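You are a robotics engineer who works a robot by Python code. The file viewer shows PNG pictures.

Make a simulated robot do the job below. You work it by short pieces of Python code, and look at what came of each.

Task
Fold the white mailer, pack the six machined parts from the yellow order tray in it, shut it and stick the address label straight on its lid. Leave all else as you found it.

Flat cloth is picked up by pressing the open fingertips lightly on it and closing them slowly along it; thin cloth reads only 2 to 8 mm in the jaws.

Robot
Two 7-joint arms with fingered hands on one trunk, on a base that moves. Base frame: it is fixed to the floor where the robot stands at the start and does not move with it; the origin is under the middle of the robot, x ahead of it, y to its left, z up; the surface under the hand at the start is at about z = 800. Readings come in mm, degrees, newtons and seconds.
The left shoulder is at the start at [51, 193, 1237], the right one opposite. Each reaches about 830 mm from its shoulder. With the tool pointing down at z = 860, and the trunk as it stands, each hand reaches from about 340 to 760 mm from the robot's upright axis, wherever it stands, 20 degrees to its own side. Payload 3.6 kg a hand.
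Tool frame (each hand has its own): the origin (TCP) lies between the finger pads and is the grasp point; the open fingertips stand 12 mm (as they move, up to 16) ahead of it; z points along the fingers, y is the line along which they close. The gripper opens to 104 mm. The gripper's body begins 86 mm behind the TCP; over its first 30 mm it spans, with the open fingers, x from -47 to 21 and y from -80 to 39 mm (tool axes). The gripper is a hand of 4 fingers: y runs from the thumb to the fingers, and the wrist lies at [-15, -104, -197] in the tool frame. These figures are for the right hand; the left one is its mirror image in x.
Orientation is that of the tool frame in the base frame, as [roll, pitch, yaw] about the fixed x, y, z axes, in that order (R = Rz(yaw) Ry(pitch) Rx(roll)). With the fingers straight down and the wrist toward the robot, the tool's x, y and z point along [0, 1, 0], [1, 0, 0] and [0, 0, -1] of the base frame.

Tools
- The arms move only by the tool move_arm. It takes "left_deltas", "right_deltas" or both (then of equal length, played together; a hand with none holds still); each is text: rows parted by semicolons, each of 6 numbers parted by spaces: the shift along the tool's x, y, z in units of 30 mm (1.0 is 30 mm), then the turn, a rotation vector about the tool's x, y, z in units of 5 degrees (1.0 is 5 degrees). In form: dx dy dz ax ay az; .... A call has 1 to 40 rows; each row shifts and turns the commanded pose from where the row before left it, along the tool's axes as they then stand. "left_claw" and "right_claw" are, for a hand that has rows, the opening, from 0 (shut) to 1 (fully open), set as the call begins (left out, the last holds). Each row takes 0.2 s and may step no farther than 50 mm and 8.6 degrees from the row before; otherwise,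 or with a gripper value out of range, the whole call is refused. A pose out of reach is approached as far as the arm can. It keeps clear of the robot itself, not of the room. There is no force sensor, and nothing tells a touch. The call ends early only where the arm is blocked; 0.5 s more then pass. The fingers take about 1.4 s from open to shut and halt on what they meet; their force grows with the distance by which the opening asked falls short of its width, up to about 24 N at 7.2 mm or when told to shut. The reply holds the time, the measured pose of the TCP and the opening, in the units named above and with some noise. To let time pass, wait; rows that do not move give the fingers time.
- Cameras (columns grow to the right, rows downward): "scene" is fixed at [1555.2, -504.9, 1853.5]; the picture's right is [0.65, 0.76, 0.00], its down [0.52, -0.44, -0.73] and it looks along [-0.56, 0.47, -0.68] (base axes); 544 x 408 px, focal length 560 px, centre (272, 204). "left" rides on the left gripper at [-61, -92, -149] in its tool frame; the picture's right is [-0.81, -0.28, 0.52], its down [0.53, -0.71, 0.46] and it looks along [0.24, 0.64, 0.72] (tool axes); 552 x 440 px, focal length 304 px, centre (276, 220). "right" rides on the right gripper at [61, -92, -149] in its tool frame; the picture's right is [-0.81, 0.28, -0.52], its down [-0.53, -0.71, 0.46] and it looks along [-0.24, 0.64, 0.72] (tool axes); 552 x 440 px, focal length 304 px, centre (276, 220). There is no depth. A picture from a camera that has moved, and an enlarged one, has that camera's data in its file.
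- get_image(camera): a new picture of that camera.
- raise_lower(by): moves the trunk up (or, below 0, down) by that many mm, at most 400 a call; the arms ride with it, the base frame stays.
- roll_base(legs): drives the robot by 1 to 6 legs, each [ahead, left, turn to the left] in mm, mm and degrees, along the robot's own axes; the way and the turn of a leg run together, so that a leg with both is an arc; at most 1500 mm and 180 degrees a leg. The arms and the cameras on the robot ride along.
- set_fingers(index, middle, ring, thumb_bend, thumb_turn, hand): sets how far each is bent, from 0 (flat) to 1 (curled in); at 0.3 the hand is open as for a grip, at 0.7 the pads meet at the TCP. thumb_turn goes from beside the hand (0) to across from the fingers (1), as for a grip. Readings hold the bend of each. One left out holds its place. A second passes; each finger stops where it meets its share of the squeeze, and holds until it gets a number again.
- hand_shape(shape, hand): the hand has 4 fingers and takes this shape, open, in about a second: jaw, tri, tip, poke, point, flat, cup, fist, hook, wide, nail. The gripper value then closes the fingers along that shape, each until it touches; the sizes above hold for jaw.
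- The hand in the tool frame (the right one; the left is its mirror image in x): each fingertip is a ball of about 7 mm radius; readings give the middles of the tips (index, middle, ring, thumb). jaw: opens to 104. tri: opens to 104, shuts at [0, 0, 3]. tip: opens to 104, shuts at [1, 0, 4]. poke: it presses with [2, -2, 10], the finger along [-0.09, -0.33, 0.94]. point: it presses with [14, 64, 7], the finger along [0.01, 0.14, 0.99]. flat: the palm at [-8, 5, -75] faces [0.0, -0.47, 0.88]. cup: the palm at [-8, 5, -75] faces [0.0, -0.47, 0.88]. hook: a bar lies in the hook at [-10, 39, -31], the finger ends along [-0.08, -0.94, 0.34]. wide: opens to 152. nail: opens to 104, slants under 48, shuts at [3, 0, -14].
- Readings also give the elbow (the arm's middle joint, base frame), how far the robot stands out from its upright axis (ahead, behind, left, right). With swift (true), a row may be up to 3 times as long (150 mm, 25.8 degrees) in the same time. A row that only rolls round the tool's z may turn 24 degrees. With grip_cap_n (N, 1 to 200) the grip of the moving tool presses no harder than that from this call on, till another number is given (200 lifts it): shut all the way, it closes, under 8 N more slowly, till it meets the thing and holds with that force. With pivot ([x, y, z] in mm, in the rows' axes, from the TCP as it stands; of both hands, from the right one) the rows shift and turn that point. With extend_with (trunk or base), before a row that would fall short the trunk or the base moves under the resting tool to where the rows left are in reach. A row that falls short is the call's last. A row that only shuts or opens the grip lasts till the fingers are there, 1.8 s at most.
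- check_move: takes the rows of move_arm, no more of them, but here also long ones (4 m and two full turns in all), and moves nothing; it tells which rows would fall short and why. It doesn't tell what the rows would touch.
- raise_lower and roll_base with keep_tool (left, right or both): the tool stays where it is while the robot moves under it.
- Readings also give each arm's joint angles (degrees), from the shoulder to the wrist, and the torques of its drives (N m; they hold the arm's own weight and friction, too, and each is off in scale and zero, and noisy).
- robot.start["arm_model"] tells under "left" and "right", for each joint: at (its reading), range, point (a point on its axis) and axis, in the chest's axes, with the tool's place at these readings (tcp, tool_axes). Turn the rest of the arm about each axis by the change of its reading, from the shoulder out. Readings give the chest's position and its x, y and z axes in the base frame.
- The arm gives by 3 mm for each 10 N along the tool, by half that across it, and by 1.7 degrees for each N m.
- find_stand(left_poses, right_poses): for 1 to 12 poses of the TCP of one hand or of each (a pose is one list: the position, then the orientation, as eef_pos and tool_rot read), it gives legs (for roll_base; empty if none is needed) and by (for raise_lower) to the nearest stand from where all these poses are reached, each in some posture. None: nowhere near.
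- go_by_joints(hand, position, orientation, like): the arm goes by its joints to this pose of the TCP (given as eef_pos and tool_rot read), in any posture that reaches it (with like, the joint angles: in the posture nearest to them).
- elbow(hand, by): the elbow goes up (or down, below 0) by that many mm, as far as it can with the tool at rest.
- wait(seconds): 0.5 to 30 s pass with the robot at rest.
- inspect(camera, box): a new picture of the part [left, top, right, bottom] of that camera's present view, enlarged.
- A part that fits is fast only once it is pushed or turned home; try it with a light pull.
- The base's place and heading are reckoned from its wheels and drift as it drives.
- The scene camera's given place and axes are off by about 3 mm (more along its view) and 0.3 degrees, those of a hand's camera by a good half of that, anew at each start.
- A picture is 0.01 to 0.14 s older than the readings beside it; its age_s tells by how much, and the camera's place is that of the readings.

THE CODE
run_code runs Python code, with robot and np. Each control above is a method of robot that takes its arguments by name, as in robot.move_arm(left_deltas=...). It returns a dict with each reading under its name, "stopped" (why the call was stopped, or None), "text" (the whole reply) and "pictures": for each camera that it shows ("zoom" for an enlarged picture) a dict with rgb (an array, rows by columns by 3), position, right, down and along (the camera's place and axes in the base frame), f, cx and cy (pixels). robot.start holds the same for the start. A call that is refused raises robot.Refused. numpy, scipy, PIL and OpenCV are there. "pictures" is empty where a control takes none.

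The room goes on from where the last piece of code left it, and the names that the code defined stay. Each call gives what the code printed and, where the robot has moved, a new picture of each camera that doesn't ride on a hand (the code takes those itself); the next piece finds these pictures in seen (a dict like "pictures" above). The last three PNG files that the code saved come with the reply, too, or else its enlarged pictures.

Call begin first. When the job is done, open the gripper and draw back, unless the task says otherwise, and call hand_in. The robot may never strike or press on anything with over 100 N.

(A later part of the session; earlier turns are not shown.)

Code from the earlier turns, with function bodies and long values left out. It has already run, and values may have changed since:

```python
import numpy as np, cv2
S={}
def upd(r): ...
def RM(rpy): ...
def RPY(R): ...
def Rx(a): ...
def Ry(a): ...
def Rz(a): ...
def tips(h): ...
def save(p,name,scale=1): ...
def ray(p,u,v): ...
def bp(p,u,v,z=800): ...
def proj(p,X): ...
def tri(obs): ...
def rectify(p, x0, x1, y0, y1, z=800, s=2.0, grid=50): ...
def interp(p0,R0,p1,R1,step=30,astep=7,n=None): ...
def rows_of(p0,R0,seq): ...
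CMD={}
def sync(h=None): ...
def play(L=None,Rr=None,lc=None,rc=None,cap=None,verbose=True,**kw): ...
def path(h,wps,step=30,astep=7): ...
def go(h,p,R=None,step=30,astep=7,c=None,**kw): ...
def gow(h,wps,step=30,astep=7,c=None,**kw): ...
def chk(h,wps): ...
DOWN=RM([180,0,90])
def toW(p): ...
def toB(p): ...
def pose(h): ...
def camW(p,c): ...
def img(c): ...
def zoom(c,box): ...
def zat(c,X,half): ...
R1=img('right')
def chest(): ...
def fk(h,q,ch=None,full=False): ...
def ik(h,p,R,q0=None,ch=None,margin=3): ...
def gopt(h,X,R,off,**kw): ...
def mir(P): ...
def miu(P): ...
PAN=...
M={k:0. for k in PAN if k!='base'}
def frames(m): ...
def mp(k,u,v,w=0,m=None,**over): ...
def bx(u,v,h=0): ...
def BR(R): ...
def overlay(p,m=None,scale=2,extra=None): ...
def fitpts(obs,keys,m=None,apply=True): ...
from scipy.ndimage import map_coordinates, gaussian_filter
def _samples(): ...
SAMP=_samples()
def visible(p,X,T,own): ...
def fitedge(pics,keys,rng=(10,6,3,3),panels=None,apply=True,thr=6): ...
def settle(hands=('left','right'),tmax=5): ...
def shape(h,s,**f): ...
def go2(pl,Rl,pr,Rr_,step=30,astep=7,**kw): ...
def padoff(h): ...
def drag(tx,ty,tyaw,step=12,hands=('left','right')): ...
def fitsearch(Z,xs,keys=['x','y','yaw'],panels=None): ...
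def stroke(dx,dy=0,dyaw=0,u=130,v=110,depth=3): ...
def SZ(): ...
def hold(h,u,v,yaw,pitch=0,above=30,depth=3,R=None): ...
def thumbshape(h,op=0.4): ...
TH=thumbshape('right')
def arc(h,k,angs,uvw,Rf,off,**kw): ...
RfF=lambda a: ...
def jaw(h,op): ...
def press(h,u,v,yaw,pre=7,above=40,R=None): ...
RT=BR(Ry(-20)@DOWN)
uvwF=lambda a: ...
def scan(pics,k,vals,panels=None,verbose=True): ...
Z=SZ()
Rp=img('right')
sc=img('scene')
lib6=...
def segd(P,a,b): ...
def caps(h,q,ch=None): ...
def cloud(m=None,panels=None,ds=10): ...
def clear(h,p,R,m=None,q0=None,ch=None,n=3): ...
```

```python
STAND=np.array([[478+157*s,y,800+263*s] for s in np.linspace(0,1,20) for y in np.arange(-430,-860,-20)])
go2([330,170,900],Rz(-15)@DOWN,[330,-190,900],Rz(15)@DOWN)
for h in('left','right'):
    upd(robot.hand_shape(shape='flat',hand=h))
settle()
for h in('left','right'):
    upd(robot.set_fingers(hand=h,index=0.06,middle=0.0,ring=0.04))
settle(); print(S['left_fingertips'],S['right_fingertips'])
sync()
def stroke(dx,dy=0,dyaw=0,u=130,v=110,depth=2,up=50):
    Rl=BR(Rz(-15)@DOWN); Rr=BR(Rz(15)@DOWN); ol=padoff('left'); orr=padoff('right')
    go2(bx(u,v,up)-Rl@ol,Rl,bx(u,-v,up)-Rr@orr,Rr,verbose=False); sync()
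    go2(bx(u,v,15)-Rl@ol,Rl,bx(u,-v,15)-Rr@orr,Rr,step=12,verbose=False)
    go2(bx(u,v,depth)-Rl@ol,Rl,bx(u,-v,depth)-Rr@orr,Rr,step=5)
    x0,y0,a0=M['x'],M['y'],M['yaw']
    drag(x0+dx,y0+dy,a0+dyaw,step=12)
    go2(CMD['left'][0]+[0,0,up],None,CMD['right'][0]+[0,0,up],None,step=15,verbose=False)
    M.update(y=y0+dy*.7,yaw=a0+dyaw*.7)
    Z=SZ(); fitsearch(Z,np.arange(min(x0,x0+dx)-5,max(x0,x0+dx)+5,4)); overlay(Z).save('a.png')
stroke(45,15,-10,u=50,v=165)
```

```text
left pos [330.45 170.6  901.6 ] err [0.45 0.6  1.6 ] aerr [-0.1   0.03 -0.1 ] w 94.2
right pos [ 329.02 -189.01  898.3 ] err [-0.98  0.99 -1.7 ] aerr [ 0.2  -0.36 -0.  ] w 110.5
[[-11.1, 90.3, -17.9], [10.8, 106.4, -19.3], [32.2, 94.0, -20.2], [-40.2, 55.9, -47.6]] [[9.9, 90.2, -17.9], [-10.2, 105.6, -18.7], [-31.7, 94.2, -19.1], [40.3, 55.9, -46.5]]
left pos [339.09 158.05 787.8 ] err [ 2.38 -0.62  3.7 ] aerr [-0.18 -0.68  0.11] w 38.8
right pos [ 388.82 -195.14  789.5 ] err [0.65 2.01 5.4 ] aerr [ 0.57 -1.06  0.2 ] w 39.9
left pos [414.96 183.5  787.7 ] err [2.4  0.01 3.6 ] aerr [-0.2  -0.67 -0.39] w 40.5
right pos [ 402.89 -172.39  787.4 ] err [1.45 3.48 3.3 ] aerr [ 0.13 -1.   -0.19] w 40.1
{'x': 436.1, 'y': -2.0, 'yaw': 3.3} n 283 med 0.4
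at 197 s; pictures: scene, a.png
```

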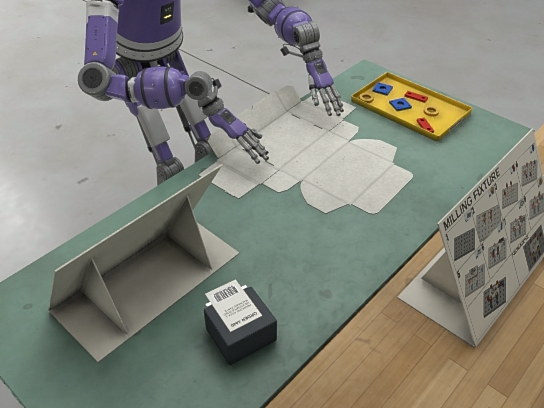

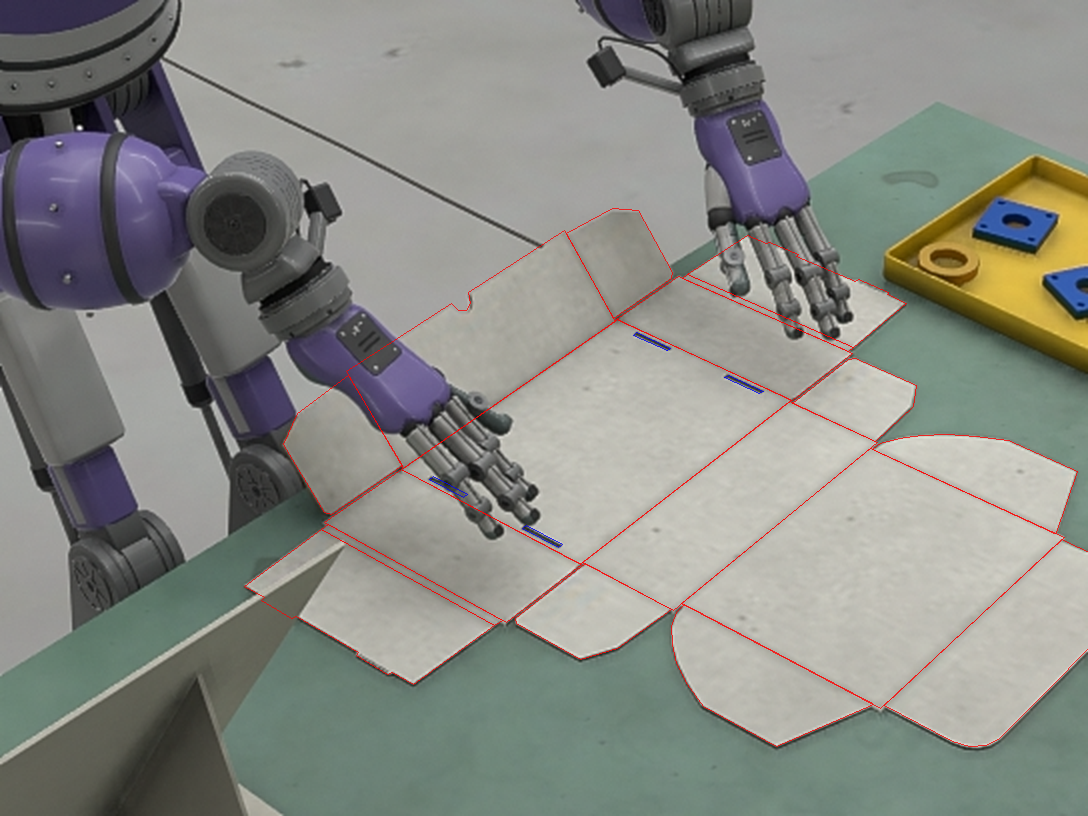

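```python
def tilted(tau,F=None,m=None):
    m=dict(M if m is None else m); c=mp('base',-85,0,m=m); m['pitch']=-tau
    c2=mp('base',-85,0,m=m); m['x']+=c[0]-c2[0]; m['y']+=c[1]-c2[1]; m['z']+=c[2]-c2[2]
    if F is not None: m['F']=F
    return m
JAWT=np.array([[5.8,58.2,3.0],[-11.3,59.5,3.7],[-27.3,59.1,0.7]])
def behind(m,k,u,v,R,T=JAWT,gap=8.5):
    "TCP position that puts the nearest of the tips T on the outer face of panel k"
    Rk,tk=frames(m)[k]; n=Rk[:,2]; P=T@R.T; c=P.mean(0)
    X=Rk@np.array([u,v,0.])+tk
    return X-c-n*(((P-c)@n).max()+gap)
ch=chest(); ch90=(ch[0]+[90,0,0],ch[1])
for al,ga in ((75,0),(60,0),(60,-15),(45,0)):
    R=BR(Rz(ga)@Rx(al)@DOWN); print('alpha',al,'gamma',ga); q=None
    m=tilted(25,33); p=behind(m,'D',250,-148,R,gap=15); o=clear('right',p,R,m,q,ch90); q=o[0]; print('tilt',p,o)
    for th in (45,70,90,110,125):
        m=dict(M);m.update(B=th,D=18); p=behind(m,'D',250,-148,R); o=clear('right',p,R,m,q,ch90); q=o[0]; print(th,p,o)
```

```text
alpha 75 gamma 0
tilt [ 616.64 -139.29  927.24] (array([ 65.25,  12.46,   5.54,  35.39,  85.95, -67.49, -14.46]), 0.0, [(17, 'palmA', 'WR'), (28, 'palmB', 'WR'), (43, 'palmB', 'BR')])
45 [ 580.27 -141.41  937.54] (array([ 53.36,  13.47,   5.86,  57.5 ,  84.78, -68.14,  -2.95]), 0.0, [(23, 'palmB', 'WR'), (26, 'palmA', 'WR'), (70, 'palmB', 'BR')])
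70 [ 510.71 -145.45  972.48] (array([ 38.68,  15.69,   8.65,  85.47,  83.48, -69.99,  12.08]), 0.0, [(22, 'palmA', 'WR'), (28, 'palmB', 'WR'), (86, 'palmA', 'D')])
90 [ 456.86 -148.58  977.58] (array([ 28.74,  16.28,  12.01,  98.72,  84.42, -70.93,  16.18]), 0.0, [(12, 'palmA', 'WR'), (25, 'palmB', 'WR'), (83, 'palmA', 'D')])
110 [ 405.12 -151.59  965.83] (array([ 18.85,  15.48,  15.73, 107.14,  86.46, -71.49,  15.07]), 0.0, [(12, 'palmA', 'WR'), (21, 'palmB', 'WR'), (82, 'flange', 'WR')])
125 [ 369.5  -153.66  945.89] (array([ 11.86,  13.96,  18.18, 110.05,  88.5 , -71.79,  10.84]), 0.0, [(19, 'palmB', 'WR'), (22, 'palmA', 'WR'), (79, 'flange', 'WR')])
alpha 60 gamma 0
tilt [ 615.78 -136.45  928.22] (array([ 61.04,  16.86,  -6.89,  53.57,  78.33, -61.33,  -1.4 ]), 0.0, [(20, 'palmB', 'WR'), (22, 'palmA', 'WR'), (54, 'palmB', 'BR')])
45 [ 579.38 -138.57  937.42] (array([ 52.35,  19.81,  -5.96,  69.49,  77.  , -62.3 ,   6.95]), 0.0, [(26, 'palmB', 'WR'), (27, 'palmA', 'WR'), (80, 'palmA', 'D')])
70 [ 510.48 -142.57  971.99] (array([ 39.78,  24.73,  -1.94,  93.81,  75.2 , -65.13,  20.38]), 0.0, [(16, 'palmA', 'WR'), (27, 'palmB', 'WR'), (75, 'palmA', 'D')])
90 [ 456.09 -145.74  976.89] (array([ 29.52,  26.85,   2.48, 106.82,  75.59, -65.65,  24.53]), 0.0, [(4, 'palmA', 'WR'), (20, 'palmB', 'WR'), (70, 'palmA', 'D')])
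110 [ 403.96 -148.77  964.55] (array([ 18.31,  27.05,   7.26, 115.72,  76.84, -64.76,  23.59]), 0.0, [(13, 'palmA', 'WR'), (17, 'palmB', 'WR'), (73, 'palmA', 'D')])
125 [ 368.34 -150.84  944.07] (array([  9.9 ,  25.87,  10.24, 119.25,  78.34, -63.22,  19.32]), 0.0, [(19, 'palmB', 'WR'), (27, 'palmA', 'WR'), (79, 'palmA', 'D')])
alpha 60 gamma -15
tilt [ 617.36 -121.2   929.1 ] (array([ 51.21,  20.87, -16.07,  73.69,  66.41, -42.71,  26.62]), 0.0, [(19, 'palmB', 'WR'), (27, 'palmA', 'WR'), (37, 'palmB', 'BR')])
45 [ 579.53 -123.4   938.35] (array([ 44.04,  23.88, -14.2 ,  86.24,  62.34, -44.45,  34.04]), 0.0, [(33, 'palmB', 'WR'), (39, 'palmA', 'WR'), (77, 'palmA', 'D')])
70 [ 513.12 -127.26  971.96] (array([ 33.11,  28.06,  -8.75, 106.68,  56.72, -49.88,  45.5 ]), 0.0, [(25, 'palmA', 'WR'), (33, 'palmB', 'WR'), (69, 'palmA', 'D')])
90 [ 460.35 -130.32  977.63] (array([ 23.17,  30.2 ,  -4.28, 118.36,  55.33, -50.8 ,  49.1 ]), 0.0, [(8, 'palmA', 'WR'), (21, 'palmB', 'WR'), (60, 'palmA', 'D')])
110 [ 407.51 -133.4   965.77] (array([ 11.12,  31.14,   0.07, 126.62,  55.44, -48.09,  48.15]), 0.0, [(8, 'palmB', 'WR'), (11, 'palmA', 'WR'), (60, 'palmA', 'D')])
125 [ 371.24 -135.5   945.28] (array([  1.68,  31.26,   2.14, 129.57,  56.75, -43.25,  44.09]), 0.0, [(6, 'palmB', 'WR'), (24, 'palmA', 'WR'), (66, 'palmA', 'D')])
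alpha 45 gamma 0
tilt [ 614.57 -133.86  929.27] (array([ 61.66,  21.91, -18.9 ,  65.04,  67.42, -58.28,  11.26]), 0.0, [(20, 'palmB', 'WR'), (33, 'palmA', 'WR'), (67, 'palmB', 'BR')])
45 [ 578.11 -135.98  936.76] (array([ 54.58,  25.84, -17.58,  78.59,  65.9 , -59.85,  18.29]), 0.0, [(28, 'palmB', 'WR'), (32, 'palmA', 'WR'), (69, 'palmA', 'D')])
70 [ 510.23 -139.93  970.76] (array([ 44.15,  32.51, -13.05, 100.64,  64.25, -64.23,  30.36]), 0.0, [(16, 'palmA', 'WR'), (22, 'palmB', 'WR'), (60, 'palmA', 'D')])
90 [ 455.07 -143.13  975.38] (array([ 33.96,  36.38,  -8.2 , 113.73,  64.02, -64.64,  35.22]), 0.0, [(7, 'palmA', 'WR'), (11, 'palmB', 'WR'), (54, 'palmA', 'D')])
110 [ 402.37 -146.2   962.2 ] (array([ 21.55,  38.34,  -2.7 , 123.24,  63.64, -62.37,  35.85]), 0.0, [(11, 'palmB', 'WR'), (19, 'palmA', 'WR'), (59, 'palmA', 'D')])
125 [ 366.76 -148.27  940.95] (array([ 11.54,  38.31,   0.76, 127.42,  63.23, -58.81,  33.19]), 0.0, [(20, 'palmB', 'WR'), (34, 'palmA', 'WR'), (68, 'palmA', 'D')])
at 197 s; pictures: none, as the robot has not moved
```

```python
sync()
go2([270,190,920],Rz(-50)@DOWN,[320,-250,930],Rz(0)@Rx(25)@DOWN)
for h in('left','right'): upd(robot.hand_shape(shape='jaw',hand=h))
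r=upd(robot.roll_base(legs=[[90,0,0]])); settle(); sync(); print(toW(list(S['robot x, y, heading'][:2])+[0]),S['robot x, y, heading'],S['stands out'])
RC=BR(Rz(-10)@Rx(65)@DOWN)
go('right',[500,-225,960],RC)
go('left',bx(-115,55,110),BR(Rz(-85)@DOWN),c=0.9); settle(); sync()
Z=SZ(); Lp=img('left');Rp=img('right')
fitedge([Z],['x','y','yaw','F'],apply=False);fitedge([Lp],['x','y','yaw','F'],apply=False);fitedge([Rp],['x','y','yaw'],apply=False)
overlay(Z).save('a.png');overlay(Lp).save('l.png');overlay(Rp).save('r.png')
print(S['left_joint angles'],S['right_joint angles'],S['right_elbow'])
```

```text
left pos [268.14 186.61 919.2 ] err [-1.86 -3.39 -0.8 ] aerr [-0.15 -0.13  0.1 ] w 38.0
right pos [ 321.37 -248.82  930.9 ] err [1.37 1.18 0.9 ] aerr [0.2  0.09 0.34] w 40.3
[-34.36 -10.69   0.  ] [33.5, 372.1, 7.3] [518.0, 260.0, 533.0, 552.0]
right pos [ 500.21 -224.13  960.6 ] err [0.21 0.87 0.6 ] aerr [-0.08  0.14 -0.15] w 94.3
left pos [316.68  46.96 909.6 ] err [-1.4   0.71 -0.4 ] aerr [ 0.41 -0.04 -0.03] w 91.6
{'x': 436.0, 'y': -2.1, 'yaw': 3.4, 'F': 44.8} n 268 med 0.4
{'x': 435.7, 'y': -5.0, 'yaw': 3.1, 'F': 48.5} n 89 med 0.31
{'x': 434.4, 'y': -1.4, 'yaw': 3.5} n 153 med 0.3
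[46.3, 39.7, -39.9, 125.6, 65.4, -77.9, -24.0] [31.4, 46.1, -10.3, 93.1, 99.4, -41.5, 17.3] [202.5, -21.4, 1027.1]
at 207 s; pictures: scene, a.png, l.png, r.png
```

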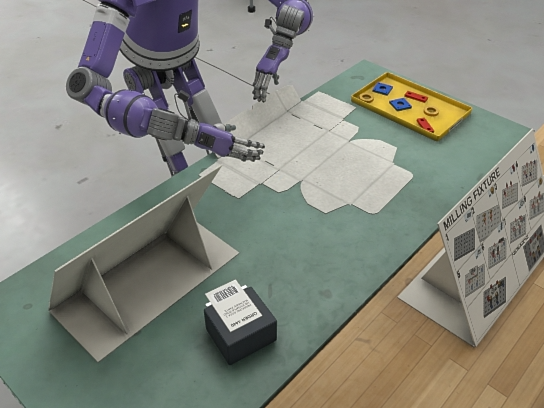

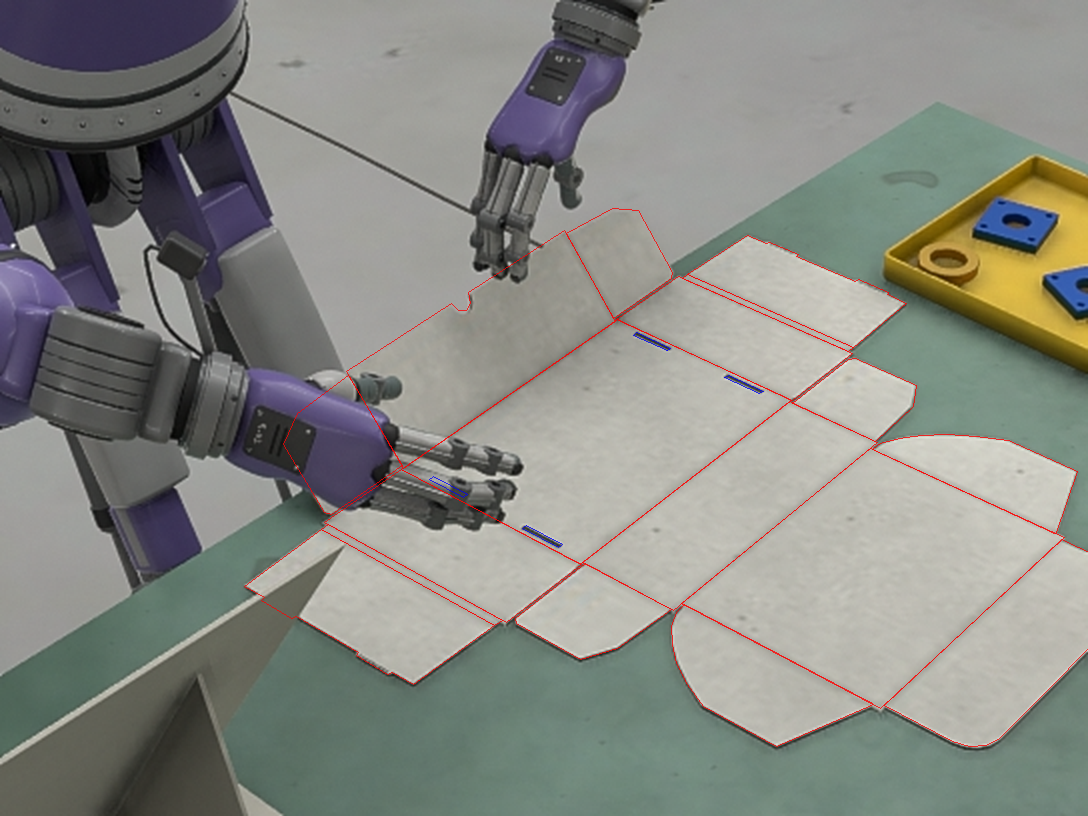

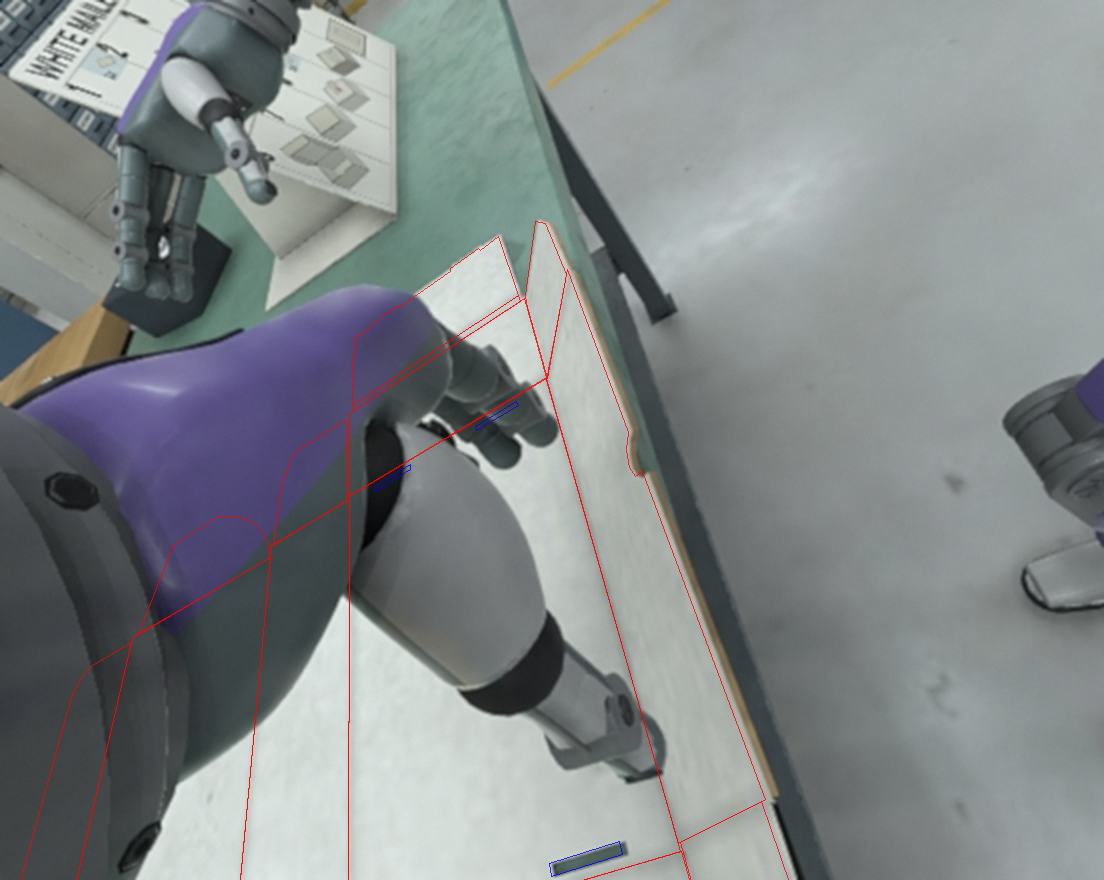

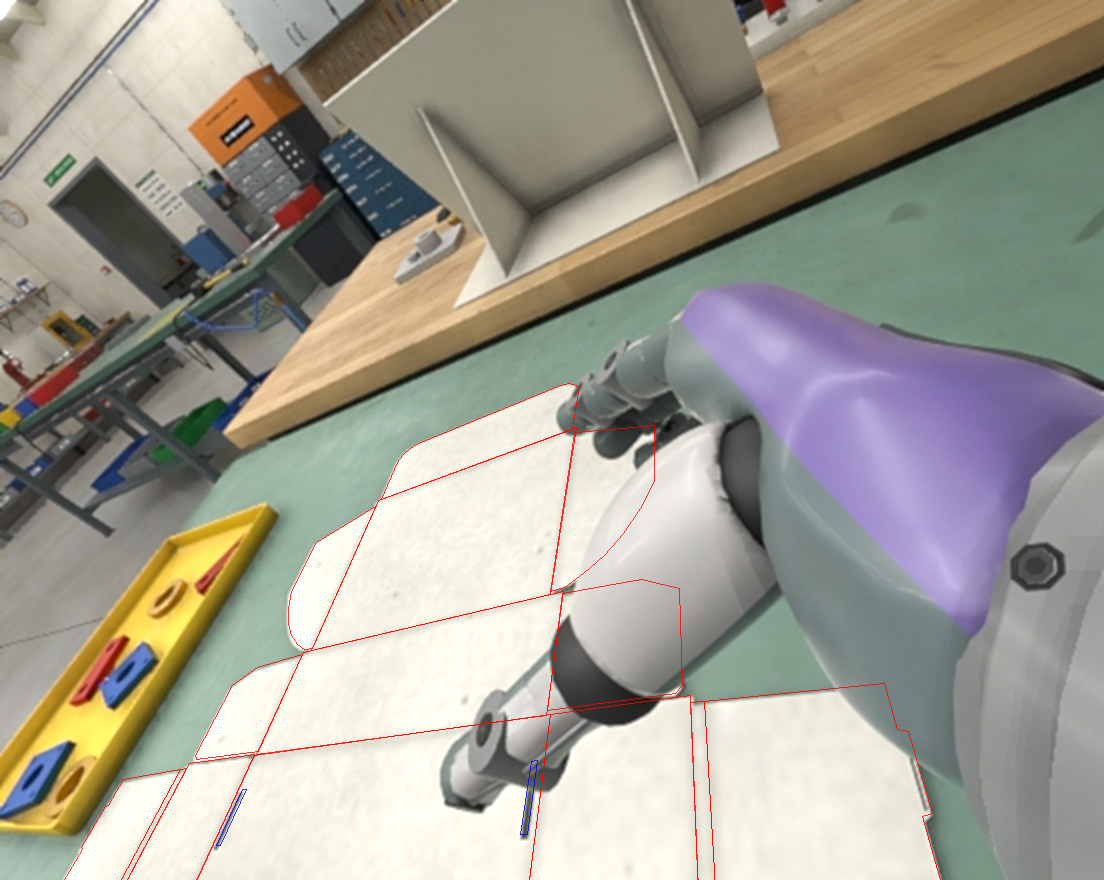

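```python
M.update(x=435.5,y=-2.5,yaw=3.4,F=46)
RL=BR(Rz(-85)@DOWN); oI=np.array(S['left_fingertips'][0])
def lev(a): return mp('F',-150,0,9,F=a)-RL@oI
go('left',lev(46)+[3,0,15],RL,step=12); sync('left')
gow('left',[(lev(a),RL) for a in (46,40,34,28,22,16,11,7)],step=8)
print(tips('left'))
Z=SZ(); M0=dict(M); overlay(Z,tilted(22,29)).save('a.png'); overlay(img('right'),tilted(22,29)).save('r.png')
```

```text
left pos [315.13  44.12 875.3 ] err [ 1.83 -0.27  1.59] aerr [0.08 0.11 0.1 ] w 91.6
left pos [283.66  42.25 823.6 ] err [-1.94 -0.68  1.05] aerr [ 0.21 -0.07 -0.3 ] w 95.3
[[285.12 -11.97 819.2 ]
 [302.73 -10.78 819.23]
 [317.66  -8.57 823.15]
 [276.23  95.24 820.39]]
at 214 s; pictures: scene, a.png, r.png
```

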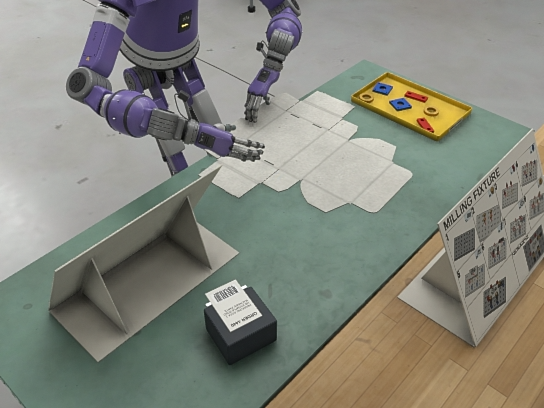

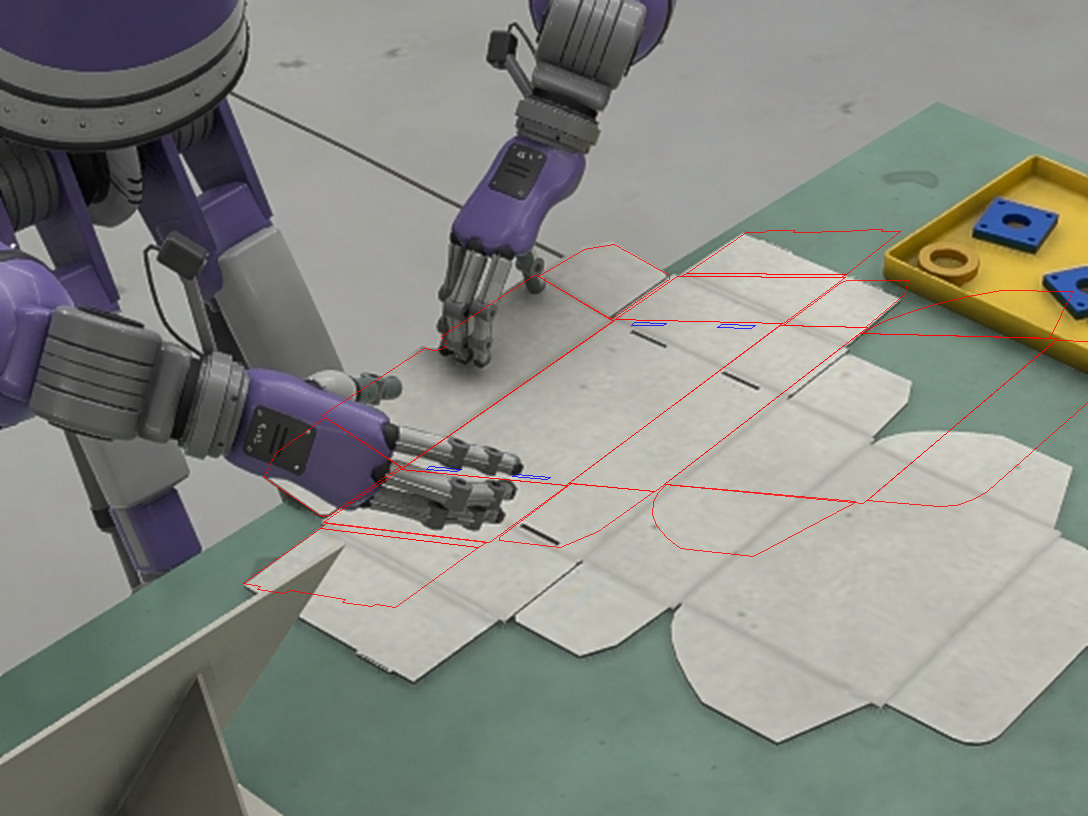

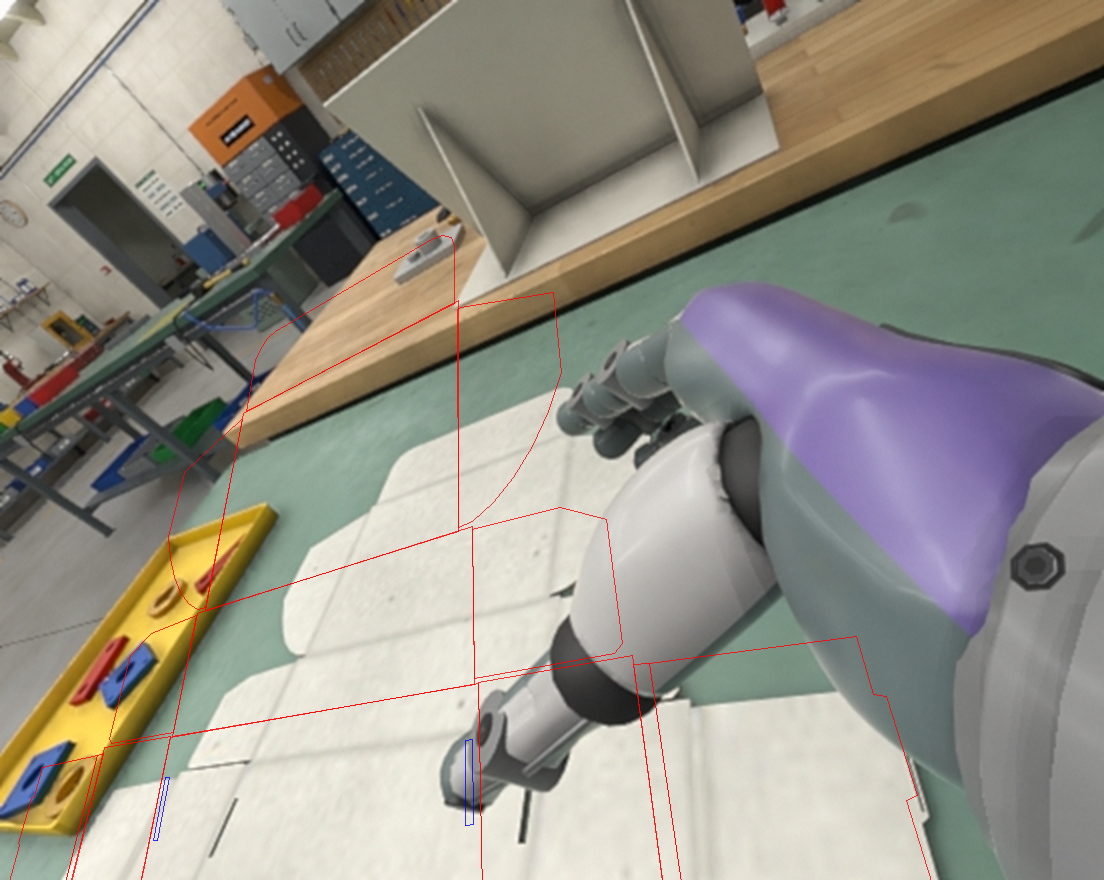

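```python
print(S['left_joint torques'])
gow('left',[(lev(a),RL) for a in (14,22,30,38,46)]+[(lev(46)+[5,0,40],RL)],step=8)
print(S['left_joint torques'])
Z=SZ(); Lp=img('left'); scan([Z,Lp],'F',np.arange(4,60,2.),['F','FL','FR']); fitedge([Z,Lp],['x','y','yaw','F'],rng=(5,3)); overlay(Z).save('a.png')
```

```text
[7.74, 2.99, 3.26, 5.58, 0.44, 0.3, 0.07]
left pos [314.16  44.45 898.9 ] err [-1.14  0.05  0.19] aerr [ 0.11 -0.08 -0.3 ] w 92.7
[10.07, 2.66, 4.69, 4.87, 0.33, 0.57, -0.01]
scan F 12.0
{'x': 432.7, 'y': -1.5, 'yaw': 3.7, 'F': 16.7} n 378 med 0.4
at 220 s; pictures: scene, a.png
```

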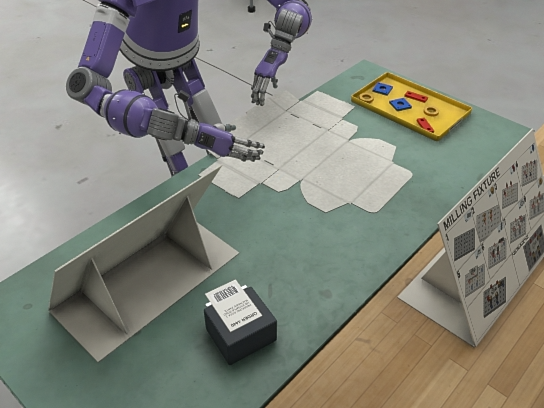

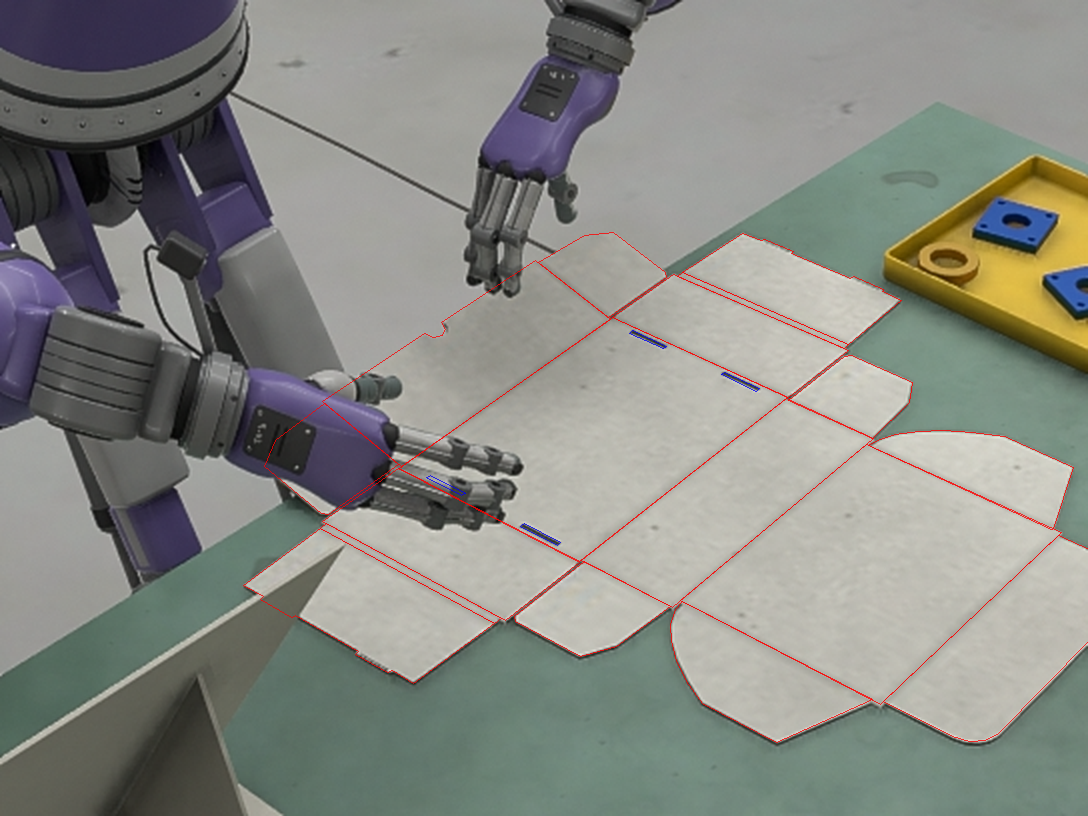

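```python
lib7=r'''
HANDS={'thumb':dict(f=[[(8,24,-68),(11,97,-26)],[(-11,28,-67),(-11,106,-19)],[(-30,24,-68),(-32,99,-24)]],t=[(18,-38,-98),(8,-52,-58),(3,-54,-26),(1.5,-29,-15)]),
 'jaw':dict(f=[[(8,24,-68),(7,55,-42),(6,58,3)],[(-11,28,-67),(-11,58,-42),(-11,59,4)],[(-30,24,-68),(-29,57,-44),(-27,59,1)]],t=[(18,-38,-98),(8,-52,-58),(3,-60,-24),(0,-59,2.5)])}
def caps2(h,q,ch=None,hs=None):
    C=caps(h,q,ch)
    if hs:
        p,R=fk(h,q,ch); s=1 if h=='right' else -1; T=lambda a:p+R@np.array([s*a[0],a[1],a[2]],float)
        H=HANDS[hs] if isinstance(hs,str) else hs
        for nm,F in zip(('idx','mid','ring'),H['f']):
            for i in range(len(F)-1): C[nm+str(i)]=(T(F[i]),T(F[i+1]),8)
        t=H['t']
        for i,r in zip(range(3),(14,10,7)): C['th'+str(i)]=(T(t[i]),T(t[i+1]),r)
    return C
def clear(h,p,R,m=None,q0=None,ch=None,n=4,hs=None):
    q,e=ik(h,np.array(p,float),R,q0,ch); C=caps2(h,q,ch,hs); cl=cloud(m,ds=7); cl['STAND']=STAND
    res=[(round(float(segd(P,a,b).min()-r)),c,k) for c,(a,b,r) in C.items() for k,P in cl.items()]
    res+=[(round(float(min(a[2],b[2])-r-800)),c,'TAB') for c,(a,b,r) in C.items() if max(a[0],b[0])>300]
    best={}
    for d,c,k in sorted(res): best.setdefault(c,(d,c,k))
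    return q.round(0),round(e,1),sorted(best.values())[:n]
'''
open('lib7.py','w').write(lib7); exec(lib7)
for psi in (60,80):
    q=np.array([50,20,-30,70,50,-70,-30.]); print('psi',psi)
    for th,rho in ((8,5),(25,25),(45,45),(70,60),(95,70)):
        m=dict(M);m.update(B=th,D=min(12,th*.4),WR=min(15,th*.5))
        R=BR(Ry(-rho)@Rz(psi)@Ry(-20)@DOWN); p=mp('WR',225,-165,-9,m=m)-R@TH
        o=clear('right',p,R,m,q,hs='thumb',n=5); q=o[0]; print(th,p,o)
```

```text
psi 60
8 [ 683.73 -123.73  816.52] (array([  80.,    8.,  -23.,   11.,   92.,  -49., -103.]), 38.5, [(2, 'th2', 'WR'), (15, 'th1', 'WR'), (36, 'th0', 'BR'), (42, 'mid0', 'D'), (46, 'ring0', 'D')])
25 [ 664.83 -125.22  875.45] (array([  71.,   13.,  -18.,   30.,   98.,  -55., -113.]), 0.0, [(2, 'th2', 'WR'), (5, 'th1', 'WR'), (18, 'th0', 'WR'), (30, 'ring0', 'D'), (31, 'mid0', 'D')])
45 [ 627.62 -127.52  920.71] (array([  51.,   17.,  -10.,   64.,  101.,  -49., -120.]), 0.0, [(2, 'th2', 'WR'), (5, 'th1', 'WR'), (18, 'th0', 'WR'), (29, 'ring0', 'D'), (30, 'mid0', 'D')])
70 [ 570.44 -131.25  950.4 ] (array([  37.,   16.,   -2.,   82.,  106.,  -50., -134.]), 0.0, [(1, 'th2', 'WR'), (4, 'th1', 'WR'), (12, 'ring0', 'D'), (15, 'mid0', 'D'), (17, 'th0', 'WR')])
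95 [ 507.92 -135.34  953.01] (array([  25.,   12.,    5.,   92.,  112.,  -55., -147.]), 0.0, [(-7, 'ring0', 'D'), (-6, 'mid0', 'D'), (0, 'th2', 'WR'), (3, 'th1', 'WR'), (7, 'palmB', 'WR')])
psi 80
8 [ 673.09 -119.85  815.61] (array([  82.,    8.,  -25.,   11.,   87.,  -60., -112.]), 62.3, [(12, 'th2', 'WR'), (20, 'th1', 'BR'), (44, 'th0', 'BR'), (49, 'mid0', 'D'), (52, 'idx0', 'D')])
25 [ 655.13 -121.29  871.05] (array([  83.,   10.,  -20.,   11.,   92.,  -67., -128.]), 14.5, [(-6, 'th2', 'WR'), (4, 'th1', 'WR'), (25, 'th0', 'WR'), (42, 'mid0', 'D'), (42, 'ring0', 'D')])
45 [ 619.98 -123.44  913.36] (array([  60.,   19.,  -15.,   57.,   94.,  -63., -125.]), 0.0, [(2, 'th2', 'WR'), (6, 'th1', 'WR'), (16, 'th0', 'WR'), (36, 'ring0', 'D'), (38, 'mid0', 'D')])
70 [ 564.95 -127.04  941.39] (array([  43.,   22.,   -8.,   82.,   97.,  -59., -131.]), 0.0, [(2, 'th2', 'WR'), (5, 'th1', 'WR'), (13, 'th0', 'WR'), (25, 'ring0', 'D'), (30, 'mid0', 'D')])
95 [ 504.07 -131.02  943.24] (array([  28.,   21.,   -1.,   95.,  101.,  -58., -143.]), 0.0, [(2, 'th2', 'WR'), (4, 'th1', 'WR'), (6, 'ring0', 'D'), (10, 'th0', 'WR'), (14, 'palmB', 'WR')])
at 220 s; pictures: none, as the robot has not moved
```

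```python
go('right',[480,-230,960],BR(Rz(45)@Ry(-15)@DOWN))
go('left',[280,110,950],BR(Rz(-35)@Ry(-15)@DOWN))
r=upd(robot.raise_lower(by=-70)); sync(); print(chest(),pose('left')[0],pose('right')[0],S['stands out'],S['trunk travel left (down, up)'])
THL=thumbshape('left'); TH=thumbshape('right'); sync()
for psi in (45,60):
    m=dict(M);m.update(B=8)
    R=BR(Ry(-5)@Rz(psi)@Ry(-20)@DOWN); p=mp('WR',225,-165,-9,m=m)-R@TH
    print(psi,clear('right',p,R,m,hs='thumb',n=5))
R=BR(Rz(-35)@Ry(-20)@DOWN)
for X in (bx(-190,30,0),bx(-135,30,140)): print(clear('left',X-R@THL,R,hs='thumb'))
```

```text
right pos [ 478.25 -229.9   958.2 ] err [-1.75  0.1  -1.8 ] aerr [ 0.08 -0.21  0.16] w 94.3
time: 226.5
left_eef_pos: [349.1, 504.3, 926.2]
left_tool_rot: [171.1, -1.4, 44.1]
left_grip_width: 92.7
left_shape: jaw
left_bend: [0.34, 0.34, 0.34, 0.35, 0.98]
left_fingertips: [[-6.2, 53.9, 4.2], [11.4, 55.2, 4.2], [27.7, 54.5, 0.0], [-0.1, -54.6, 2.3]]
left_joint angles: [22.3, 48.6, -25.2, 143.6, 44.1, -64.9, 2.0]
left_joint torques: [6.57, 4.86, 3.39, 4.73, -0.03, 0.74, -0.03]
left_elbow: [
left pos [295.    82.06 926.2 ] err [ 15.   -27.94 -23.8 ] aerr [  5.16   3.61 -21.54] w 92.7
(array([  20.36,   -8.95, 1173.2 ]), array([[ 0.88, -0.  ,  0.48],
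       [ 0.  ,  1.  ,  0.  ],
       [-0.48,  0.  ,  0.88]])) [275.07  82.19 821.6 ] [ 478.6  -231.15  890.2 ] [581.0, 260.0, 501.0, 520.0] [-395.0, 141.0]
[0.0, 0.0, 0.0, 0.41, 1.0] [[-11.8, 96.2, -24.5], [10.9, 106.0, -19.4], [32.5, 98.2, -23.6], [-0.6, -28.5, -15.1]]
[0.0, 0.0, 0.0, 0.4, 1.0] [[11.6, 96.6, -25.1], [-9.5, 106.2, -19.9], [-33.0, 100.0, -26.4], [0.6, -28.7, -15.5]]
45 (array([ 80.,  14., -24.,  39.,  81., -48., -70.]), 0.0, [(1, 'th1', 'TAB'), (1, 'th2', 'WR'), (18, 'th0', 'WR'), (27, 'mid0', 'D'), (29, 'ring0', 'D')])
60 (array([ 94.,  11., -48.,  11., 114., -57., -98.]), 8.0, [(-1, 'th2', 'WR'), (4, 'th1', 'TAB'), (22, 'th0', 'WR'), (31, 'mid0', 'D'), (33, 'ring0', 'D')])
(array([ -4.,  15., -30., 141.,  -6., -48.,   1.]), 2.3, [(28, 'palmA', 'F'), (29, 'palmB', 'F'), (31, 'idx0', 'F'), (32, 'th2', 'F')])
(array([ 67.,  32., -53., 141.,  30., -90.,  43.]), 55.9, [(117, 'th1', 'F'), (119, 'th2', 'F'), (131, 'fore', 'FL'), (141, 'upper', 'L2')])
at 253 s; pictures: scene
```

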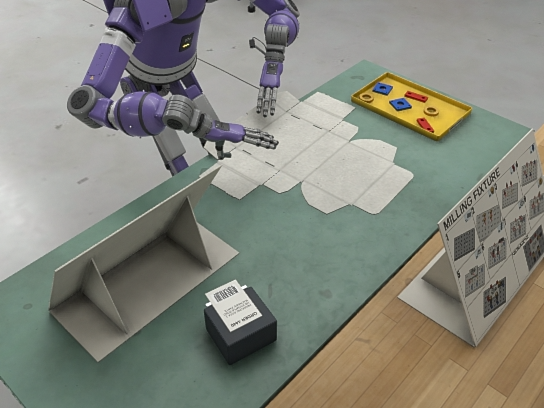

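```python
print(tips('left'))
Z=SZ(); fitedge([Z],['x','y','yaw','F'],rng=(6,3)); overlay(Z).save('a.png')
for yaw in (-35,-55,-70):
  for pit in (-20,-8):
    R=BR(Rz(yaw)@Ry(pit)@DOWN); 
    print(yaw,pit,[clear('left',X-R@THL,R,hs='thumb',n=1) for X in (bx(-185,0,0),bx(-135,0,130))])
```

```text
[[323.94   2.19 853.15]
 [348.17   7.66 846.87]
 [360.34  27.22 849.17]
 [257.01 106.53 833.23]]
{'x': 438.0, 'y': -4.6, 'yaw': 3.9, 'F': 17.5} n 299 med 0.43
-35 -20 [(array([  5.,  16., -40., 138., -14., -54.,  12.]), 0.0, [(28, 'palmA', 'F')]), (array([ 60.,  22., -57., 141.,  11., -95.,  41.]), 36.2, [(85, 'fore', 'FL')])]
-35 -8 [(array([ 21.,  19., -49., 137.,  -9., -76.,  21.]), 0.0, [(13, 'mid0', 'base')]), (array([  63.,   20.,  -55.,  141.,   20., -104.,   41.]), 13.7, [(79, 'fore', 'FL')])]
-55 -20 [(array([ 17.,  28., -41., 137.,  12., -52.,   0.]), 0.0, [(28, 'idx0', 'F')]), (array([ 51.,  29., -42., 141.,  36., -75.,  16.]), 21.4, [(96, 'th1', 'F')])]
-55 -8 [(array([ 27.,  25., -47., 136.,  12., -71.,   6.]), 0.0, [(6, 'idx0', 'F')]), (array([ 57.,  23., -45., 141.,  34., -93.,  20.]), 5.0, [(92, 'fore', 'FL')])]
-70 -20 [(array([ 27.,  35., -45., 134.,  33., -49., -11.]), 0.0, [(20, 'idx0', 'F')]), (array([ 50.,  31., -38., 141.,  48., -71.,   2.]), 2.9, [(97, 'th1', 'F')])]
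-70 -8 [(array([ 34.,  29., -48., 134.,  29., -68.,  -5.]), 0.0, [(-2, 'idx0', 'F')]), (array([ 58.,  25., -43., 139.,  47., -87.,   7.]), 0.0, [(101, 'fore', 'FL')])]
at 253 s; pictures: a.png
```

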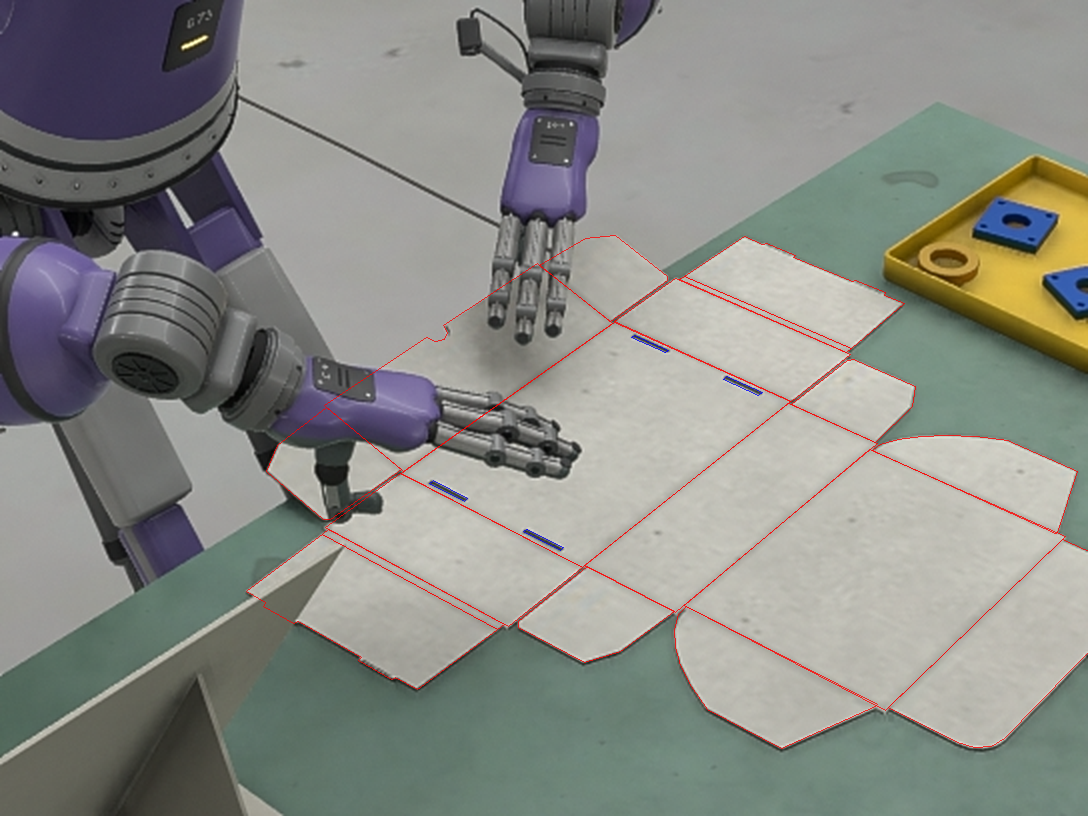

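```python
sync()
go('left',[290,60,860],None)
r=upd(robot.raise_lower(by=30)); sync(); print(chest()[0],pose('left')[0],pose('right')[0])
RLa=BR(Rz(-35)@Ry(-20)@DOWN); RLb=BR(Rz(-50)@Ry(-8)@DOWN)
def frontlift(tau,dF=0):
    m=dict(M); c=mp('T',404,0,m=m); m['pitch']=tau; m['F']+=dF
    c2=mp('T',404,0,m=m); m['x']+=c[0]-c2[0]; m['y']+=c[1]-c2[1]; m['z']+=c[2]-c2[2]
    return m
for tau,R in ((0,RLa),(6,RLa),(12,RLb)):
    m=frontlift(tau); X=mp('F',-153,-25,-9,m=m); print(X,clear('left',X-R@THL,R,m,hs='thumb'))
m=frontlift(12)
R=BR(Rz(40)@Ry(-15)@DOWN); X=mp('WR',225,-165,-14,m=m); print(X,clear('right',X-R@TH,R,m,hs='thumb',n=6))
X=mp('WR',205,-210,-14,m=m); print(X,clear('right',X-R@TH,R,m,hs='thumb',n=6))
```

```text
time: 253.7
left_eef_pos: [332.8, 499.1, 824.1]
left_tool_rot: [175.5, 4.2, 44.2]
left_grip_width: 110.9
left_shape: fingers
left_bend: [0.0, 0.0, 0.0, 0.41, 1.0]
left_fingertips: [[-11.8, 96.2, -24.5], [10.6, 106.4, -20.7], [32.5, 98.2, -23.6], [-0.6, -28.5, -15.1]]
left_joint angles: [26.4, 50.6, -28.7, 143.6, 43.9, -64.0, 5.0]
left_joint torques: [5.52, 5.02, 3.02, 5.29, 0.11, 0.71, 0.01]
left_
left pos [278.19  78.89 824.1 ] err [-11.81  18.89 -35.9 ] aerr [0. 0. 0.] w 110.9
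[  13.78   -9.25 1202.1 ] [277.    78.23 854.3 ] [ 477.37 -231.3   918.9 ]
[287.53 -39.92 813.36] (array([ 14.,  15., -44., 129., -14., -55.,  18.]), 0.0, [(3, 'th2', 'F'), (7, 'th1', 'F'), (17, 'th0', 'F'), (47, 'palmA', 'F')])
[291.8  -39.63 871.47] (array([ 22.,  16., -47., 137., -11., -69.,  20.]), 0.0, [(3, 'th2', 'F'), (8, 'th1', 'F'), (18, 'th0', 'F'), (46, 'palmA', 'F')])
[302.12 -38.93 928.81] (array([ 49.,  18., -49., 138.,  21., -91.,  21.]), 0.0, [(3, 'th1', 'F'), (3, 'th2', 'F'), (16, 'th0', 'F'), (40, 'palmA', 'F')])
[ 674.75 -153.81  825.02] (array([ 91.,   8., -40.,  11.,  92., -44., -73.]), 3.0, [(6, 'th1', 'WR'), (8, 'th2', 'WR'), (11, 'th0', 'WR'), (38, 'idx0', 'D'), (39, 'mid0', 'D'), (40, 'palmA', 'WR')])
[ 658.3  -200.03  829.18] (array([ 83.,  15., -26.,  29.,  77., -51., -65.]), 0.0, [(19, 'th0', 'BR'), (22, 'th1', 'BR'), (22, 'th2', 'TAB'), (37, 'idx0', 'WR'), (38, 'mid0', 'WR'), (40, 'palmA', 'WR')])
at 255 s; pictures: scene
```

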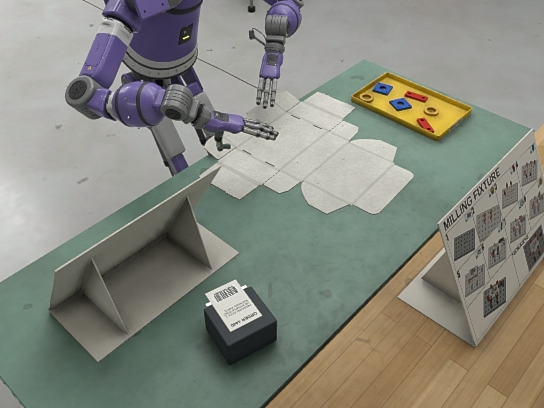

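```python
m=frontlift(13)
for psi,pit in ((35,-22),(40,-25),(30,-20)):
    R=BR(Rz(psi)@Ry(pit)@DOWN); X=mp('WR',225,-166,-13,m=m); print(X,clear('right',X-R@TH,R,m,hs='thumb',n=5))
sync()
go('right',[520,-240,930],BR(Rz(35)@Ry(-22)@DOWN))
go('left',[290,-40,858],None,step=20)
gopt('left',bx(-195,-25,60),RLa,THL,step=15)
X=mp('F',-153,-30,-13)
gopt('left',X+[-35,15,-8],RLa,THL,step=15); sync('left')
gopt('left',X,RLa,THL,step=8)
print(tips('left'),S['left_joint angles'])
Z=SZ(); overlay(Z).save('a.png'); overlay(img('left')).save('l.png')
```

```text
[ 675.48 -154.76  829.1 ] (array([ 79.,  12., -25.,  33.,  77., -41., -62.]), 0.0, [(7, 'th1', 'WR'), (7, 'th2', 'WR'), (10, 'th0', 'WR'), (26, 'fore', 'FR'), (37, 'flange', 'BR')])
[ 675.48 -154.76  829.1 ] (array([ 83.,  10., -19.,  23.,  84., -46., -79.]), 0.0, [(7, 'th2', 'WR'), (10, 'th1', 'WR'), (11, 'th0', 'BR'), (35, 'cam', 'BR'), (36, 'flange', 'BR')])
[ 675.48 -154.76  829.1 ] (array([ 78.,  14., -30.,  39.,  70., -38., -48.]), 0.0, [(5, 'th1', 'WR'), (7, 'th2', 'WR'), (9, 'th0', 'WR'), (21, 'fore', 'FR'), (38, 'flange', 'BR')])
right pos [ 522.61 -239.48  929.4 ] err [ 2.61  0.52 -0.6 ] aerr [-0.05  0.22  0.19] w 110.8
left pos [292.56 -38.74 857.1 ] err [ 2.56  1.26 -0.9 ] aerr [ 0.08  0.06 -0.01] w 110.9
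left pos [274.41 -58.58 855.3 ] err [ 1.55  0.22 -0.26] aerr [-0.07  0.27  0.09] w 110.8
left pos [279.6  -45.82 796.1 ] err [ 0.27  0.16 -1.  ] aerr [-0.07  0.27 -0.01] w 110.8
left pos [315.76 -59.02 806.  ] err [1.43 1.96 0.9 ] aerr [ 0.41  0.1  -0.01] w 110.9
[[ 379.94 -111.28  862.15]
 [ 400.89  -98.33  861.41]
 [ 404.75  -75.09  861.49]
 [ 288.1   -43.07  810.61]] [22.8, 21.5, -53.6, 127.9, -17.4, -58.0, 31.6]
at 261 s; pictures: scene, a.png, l.png
```

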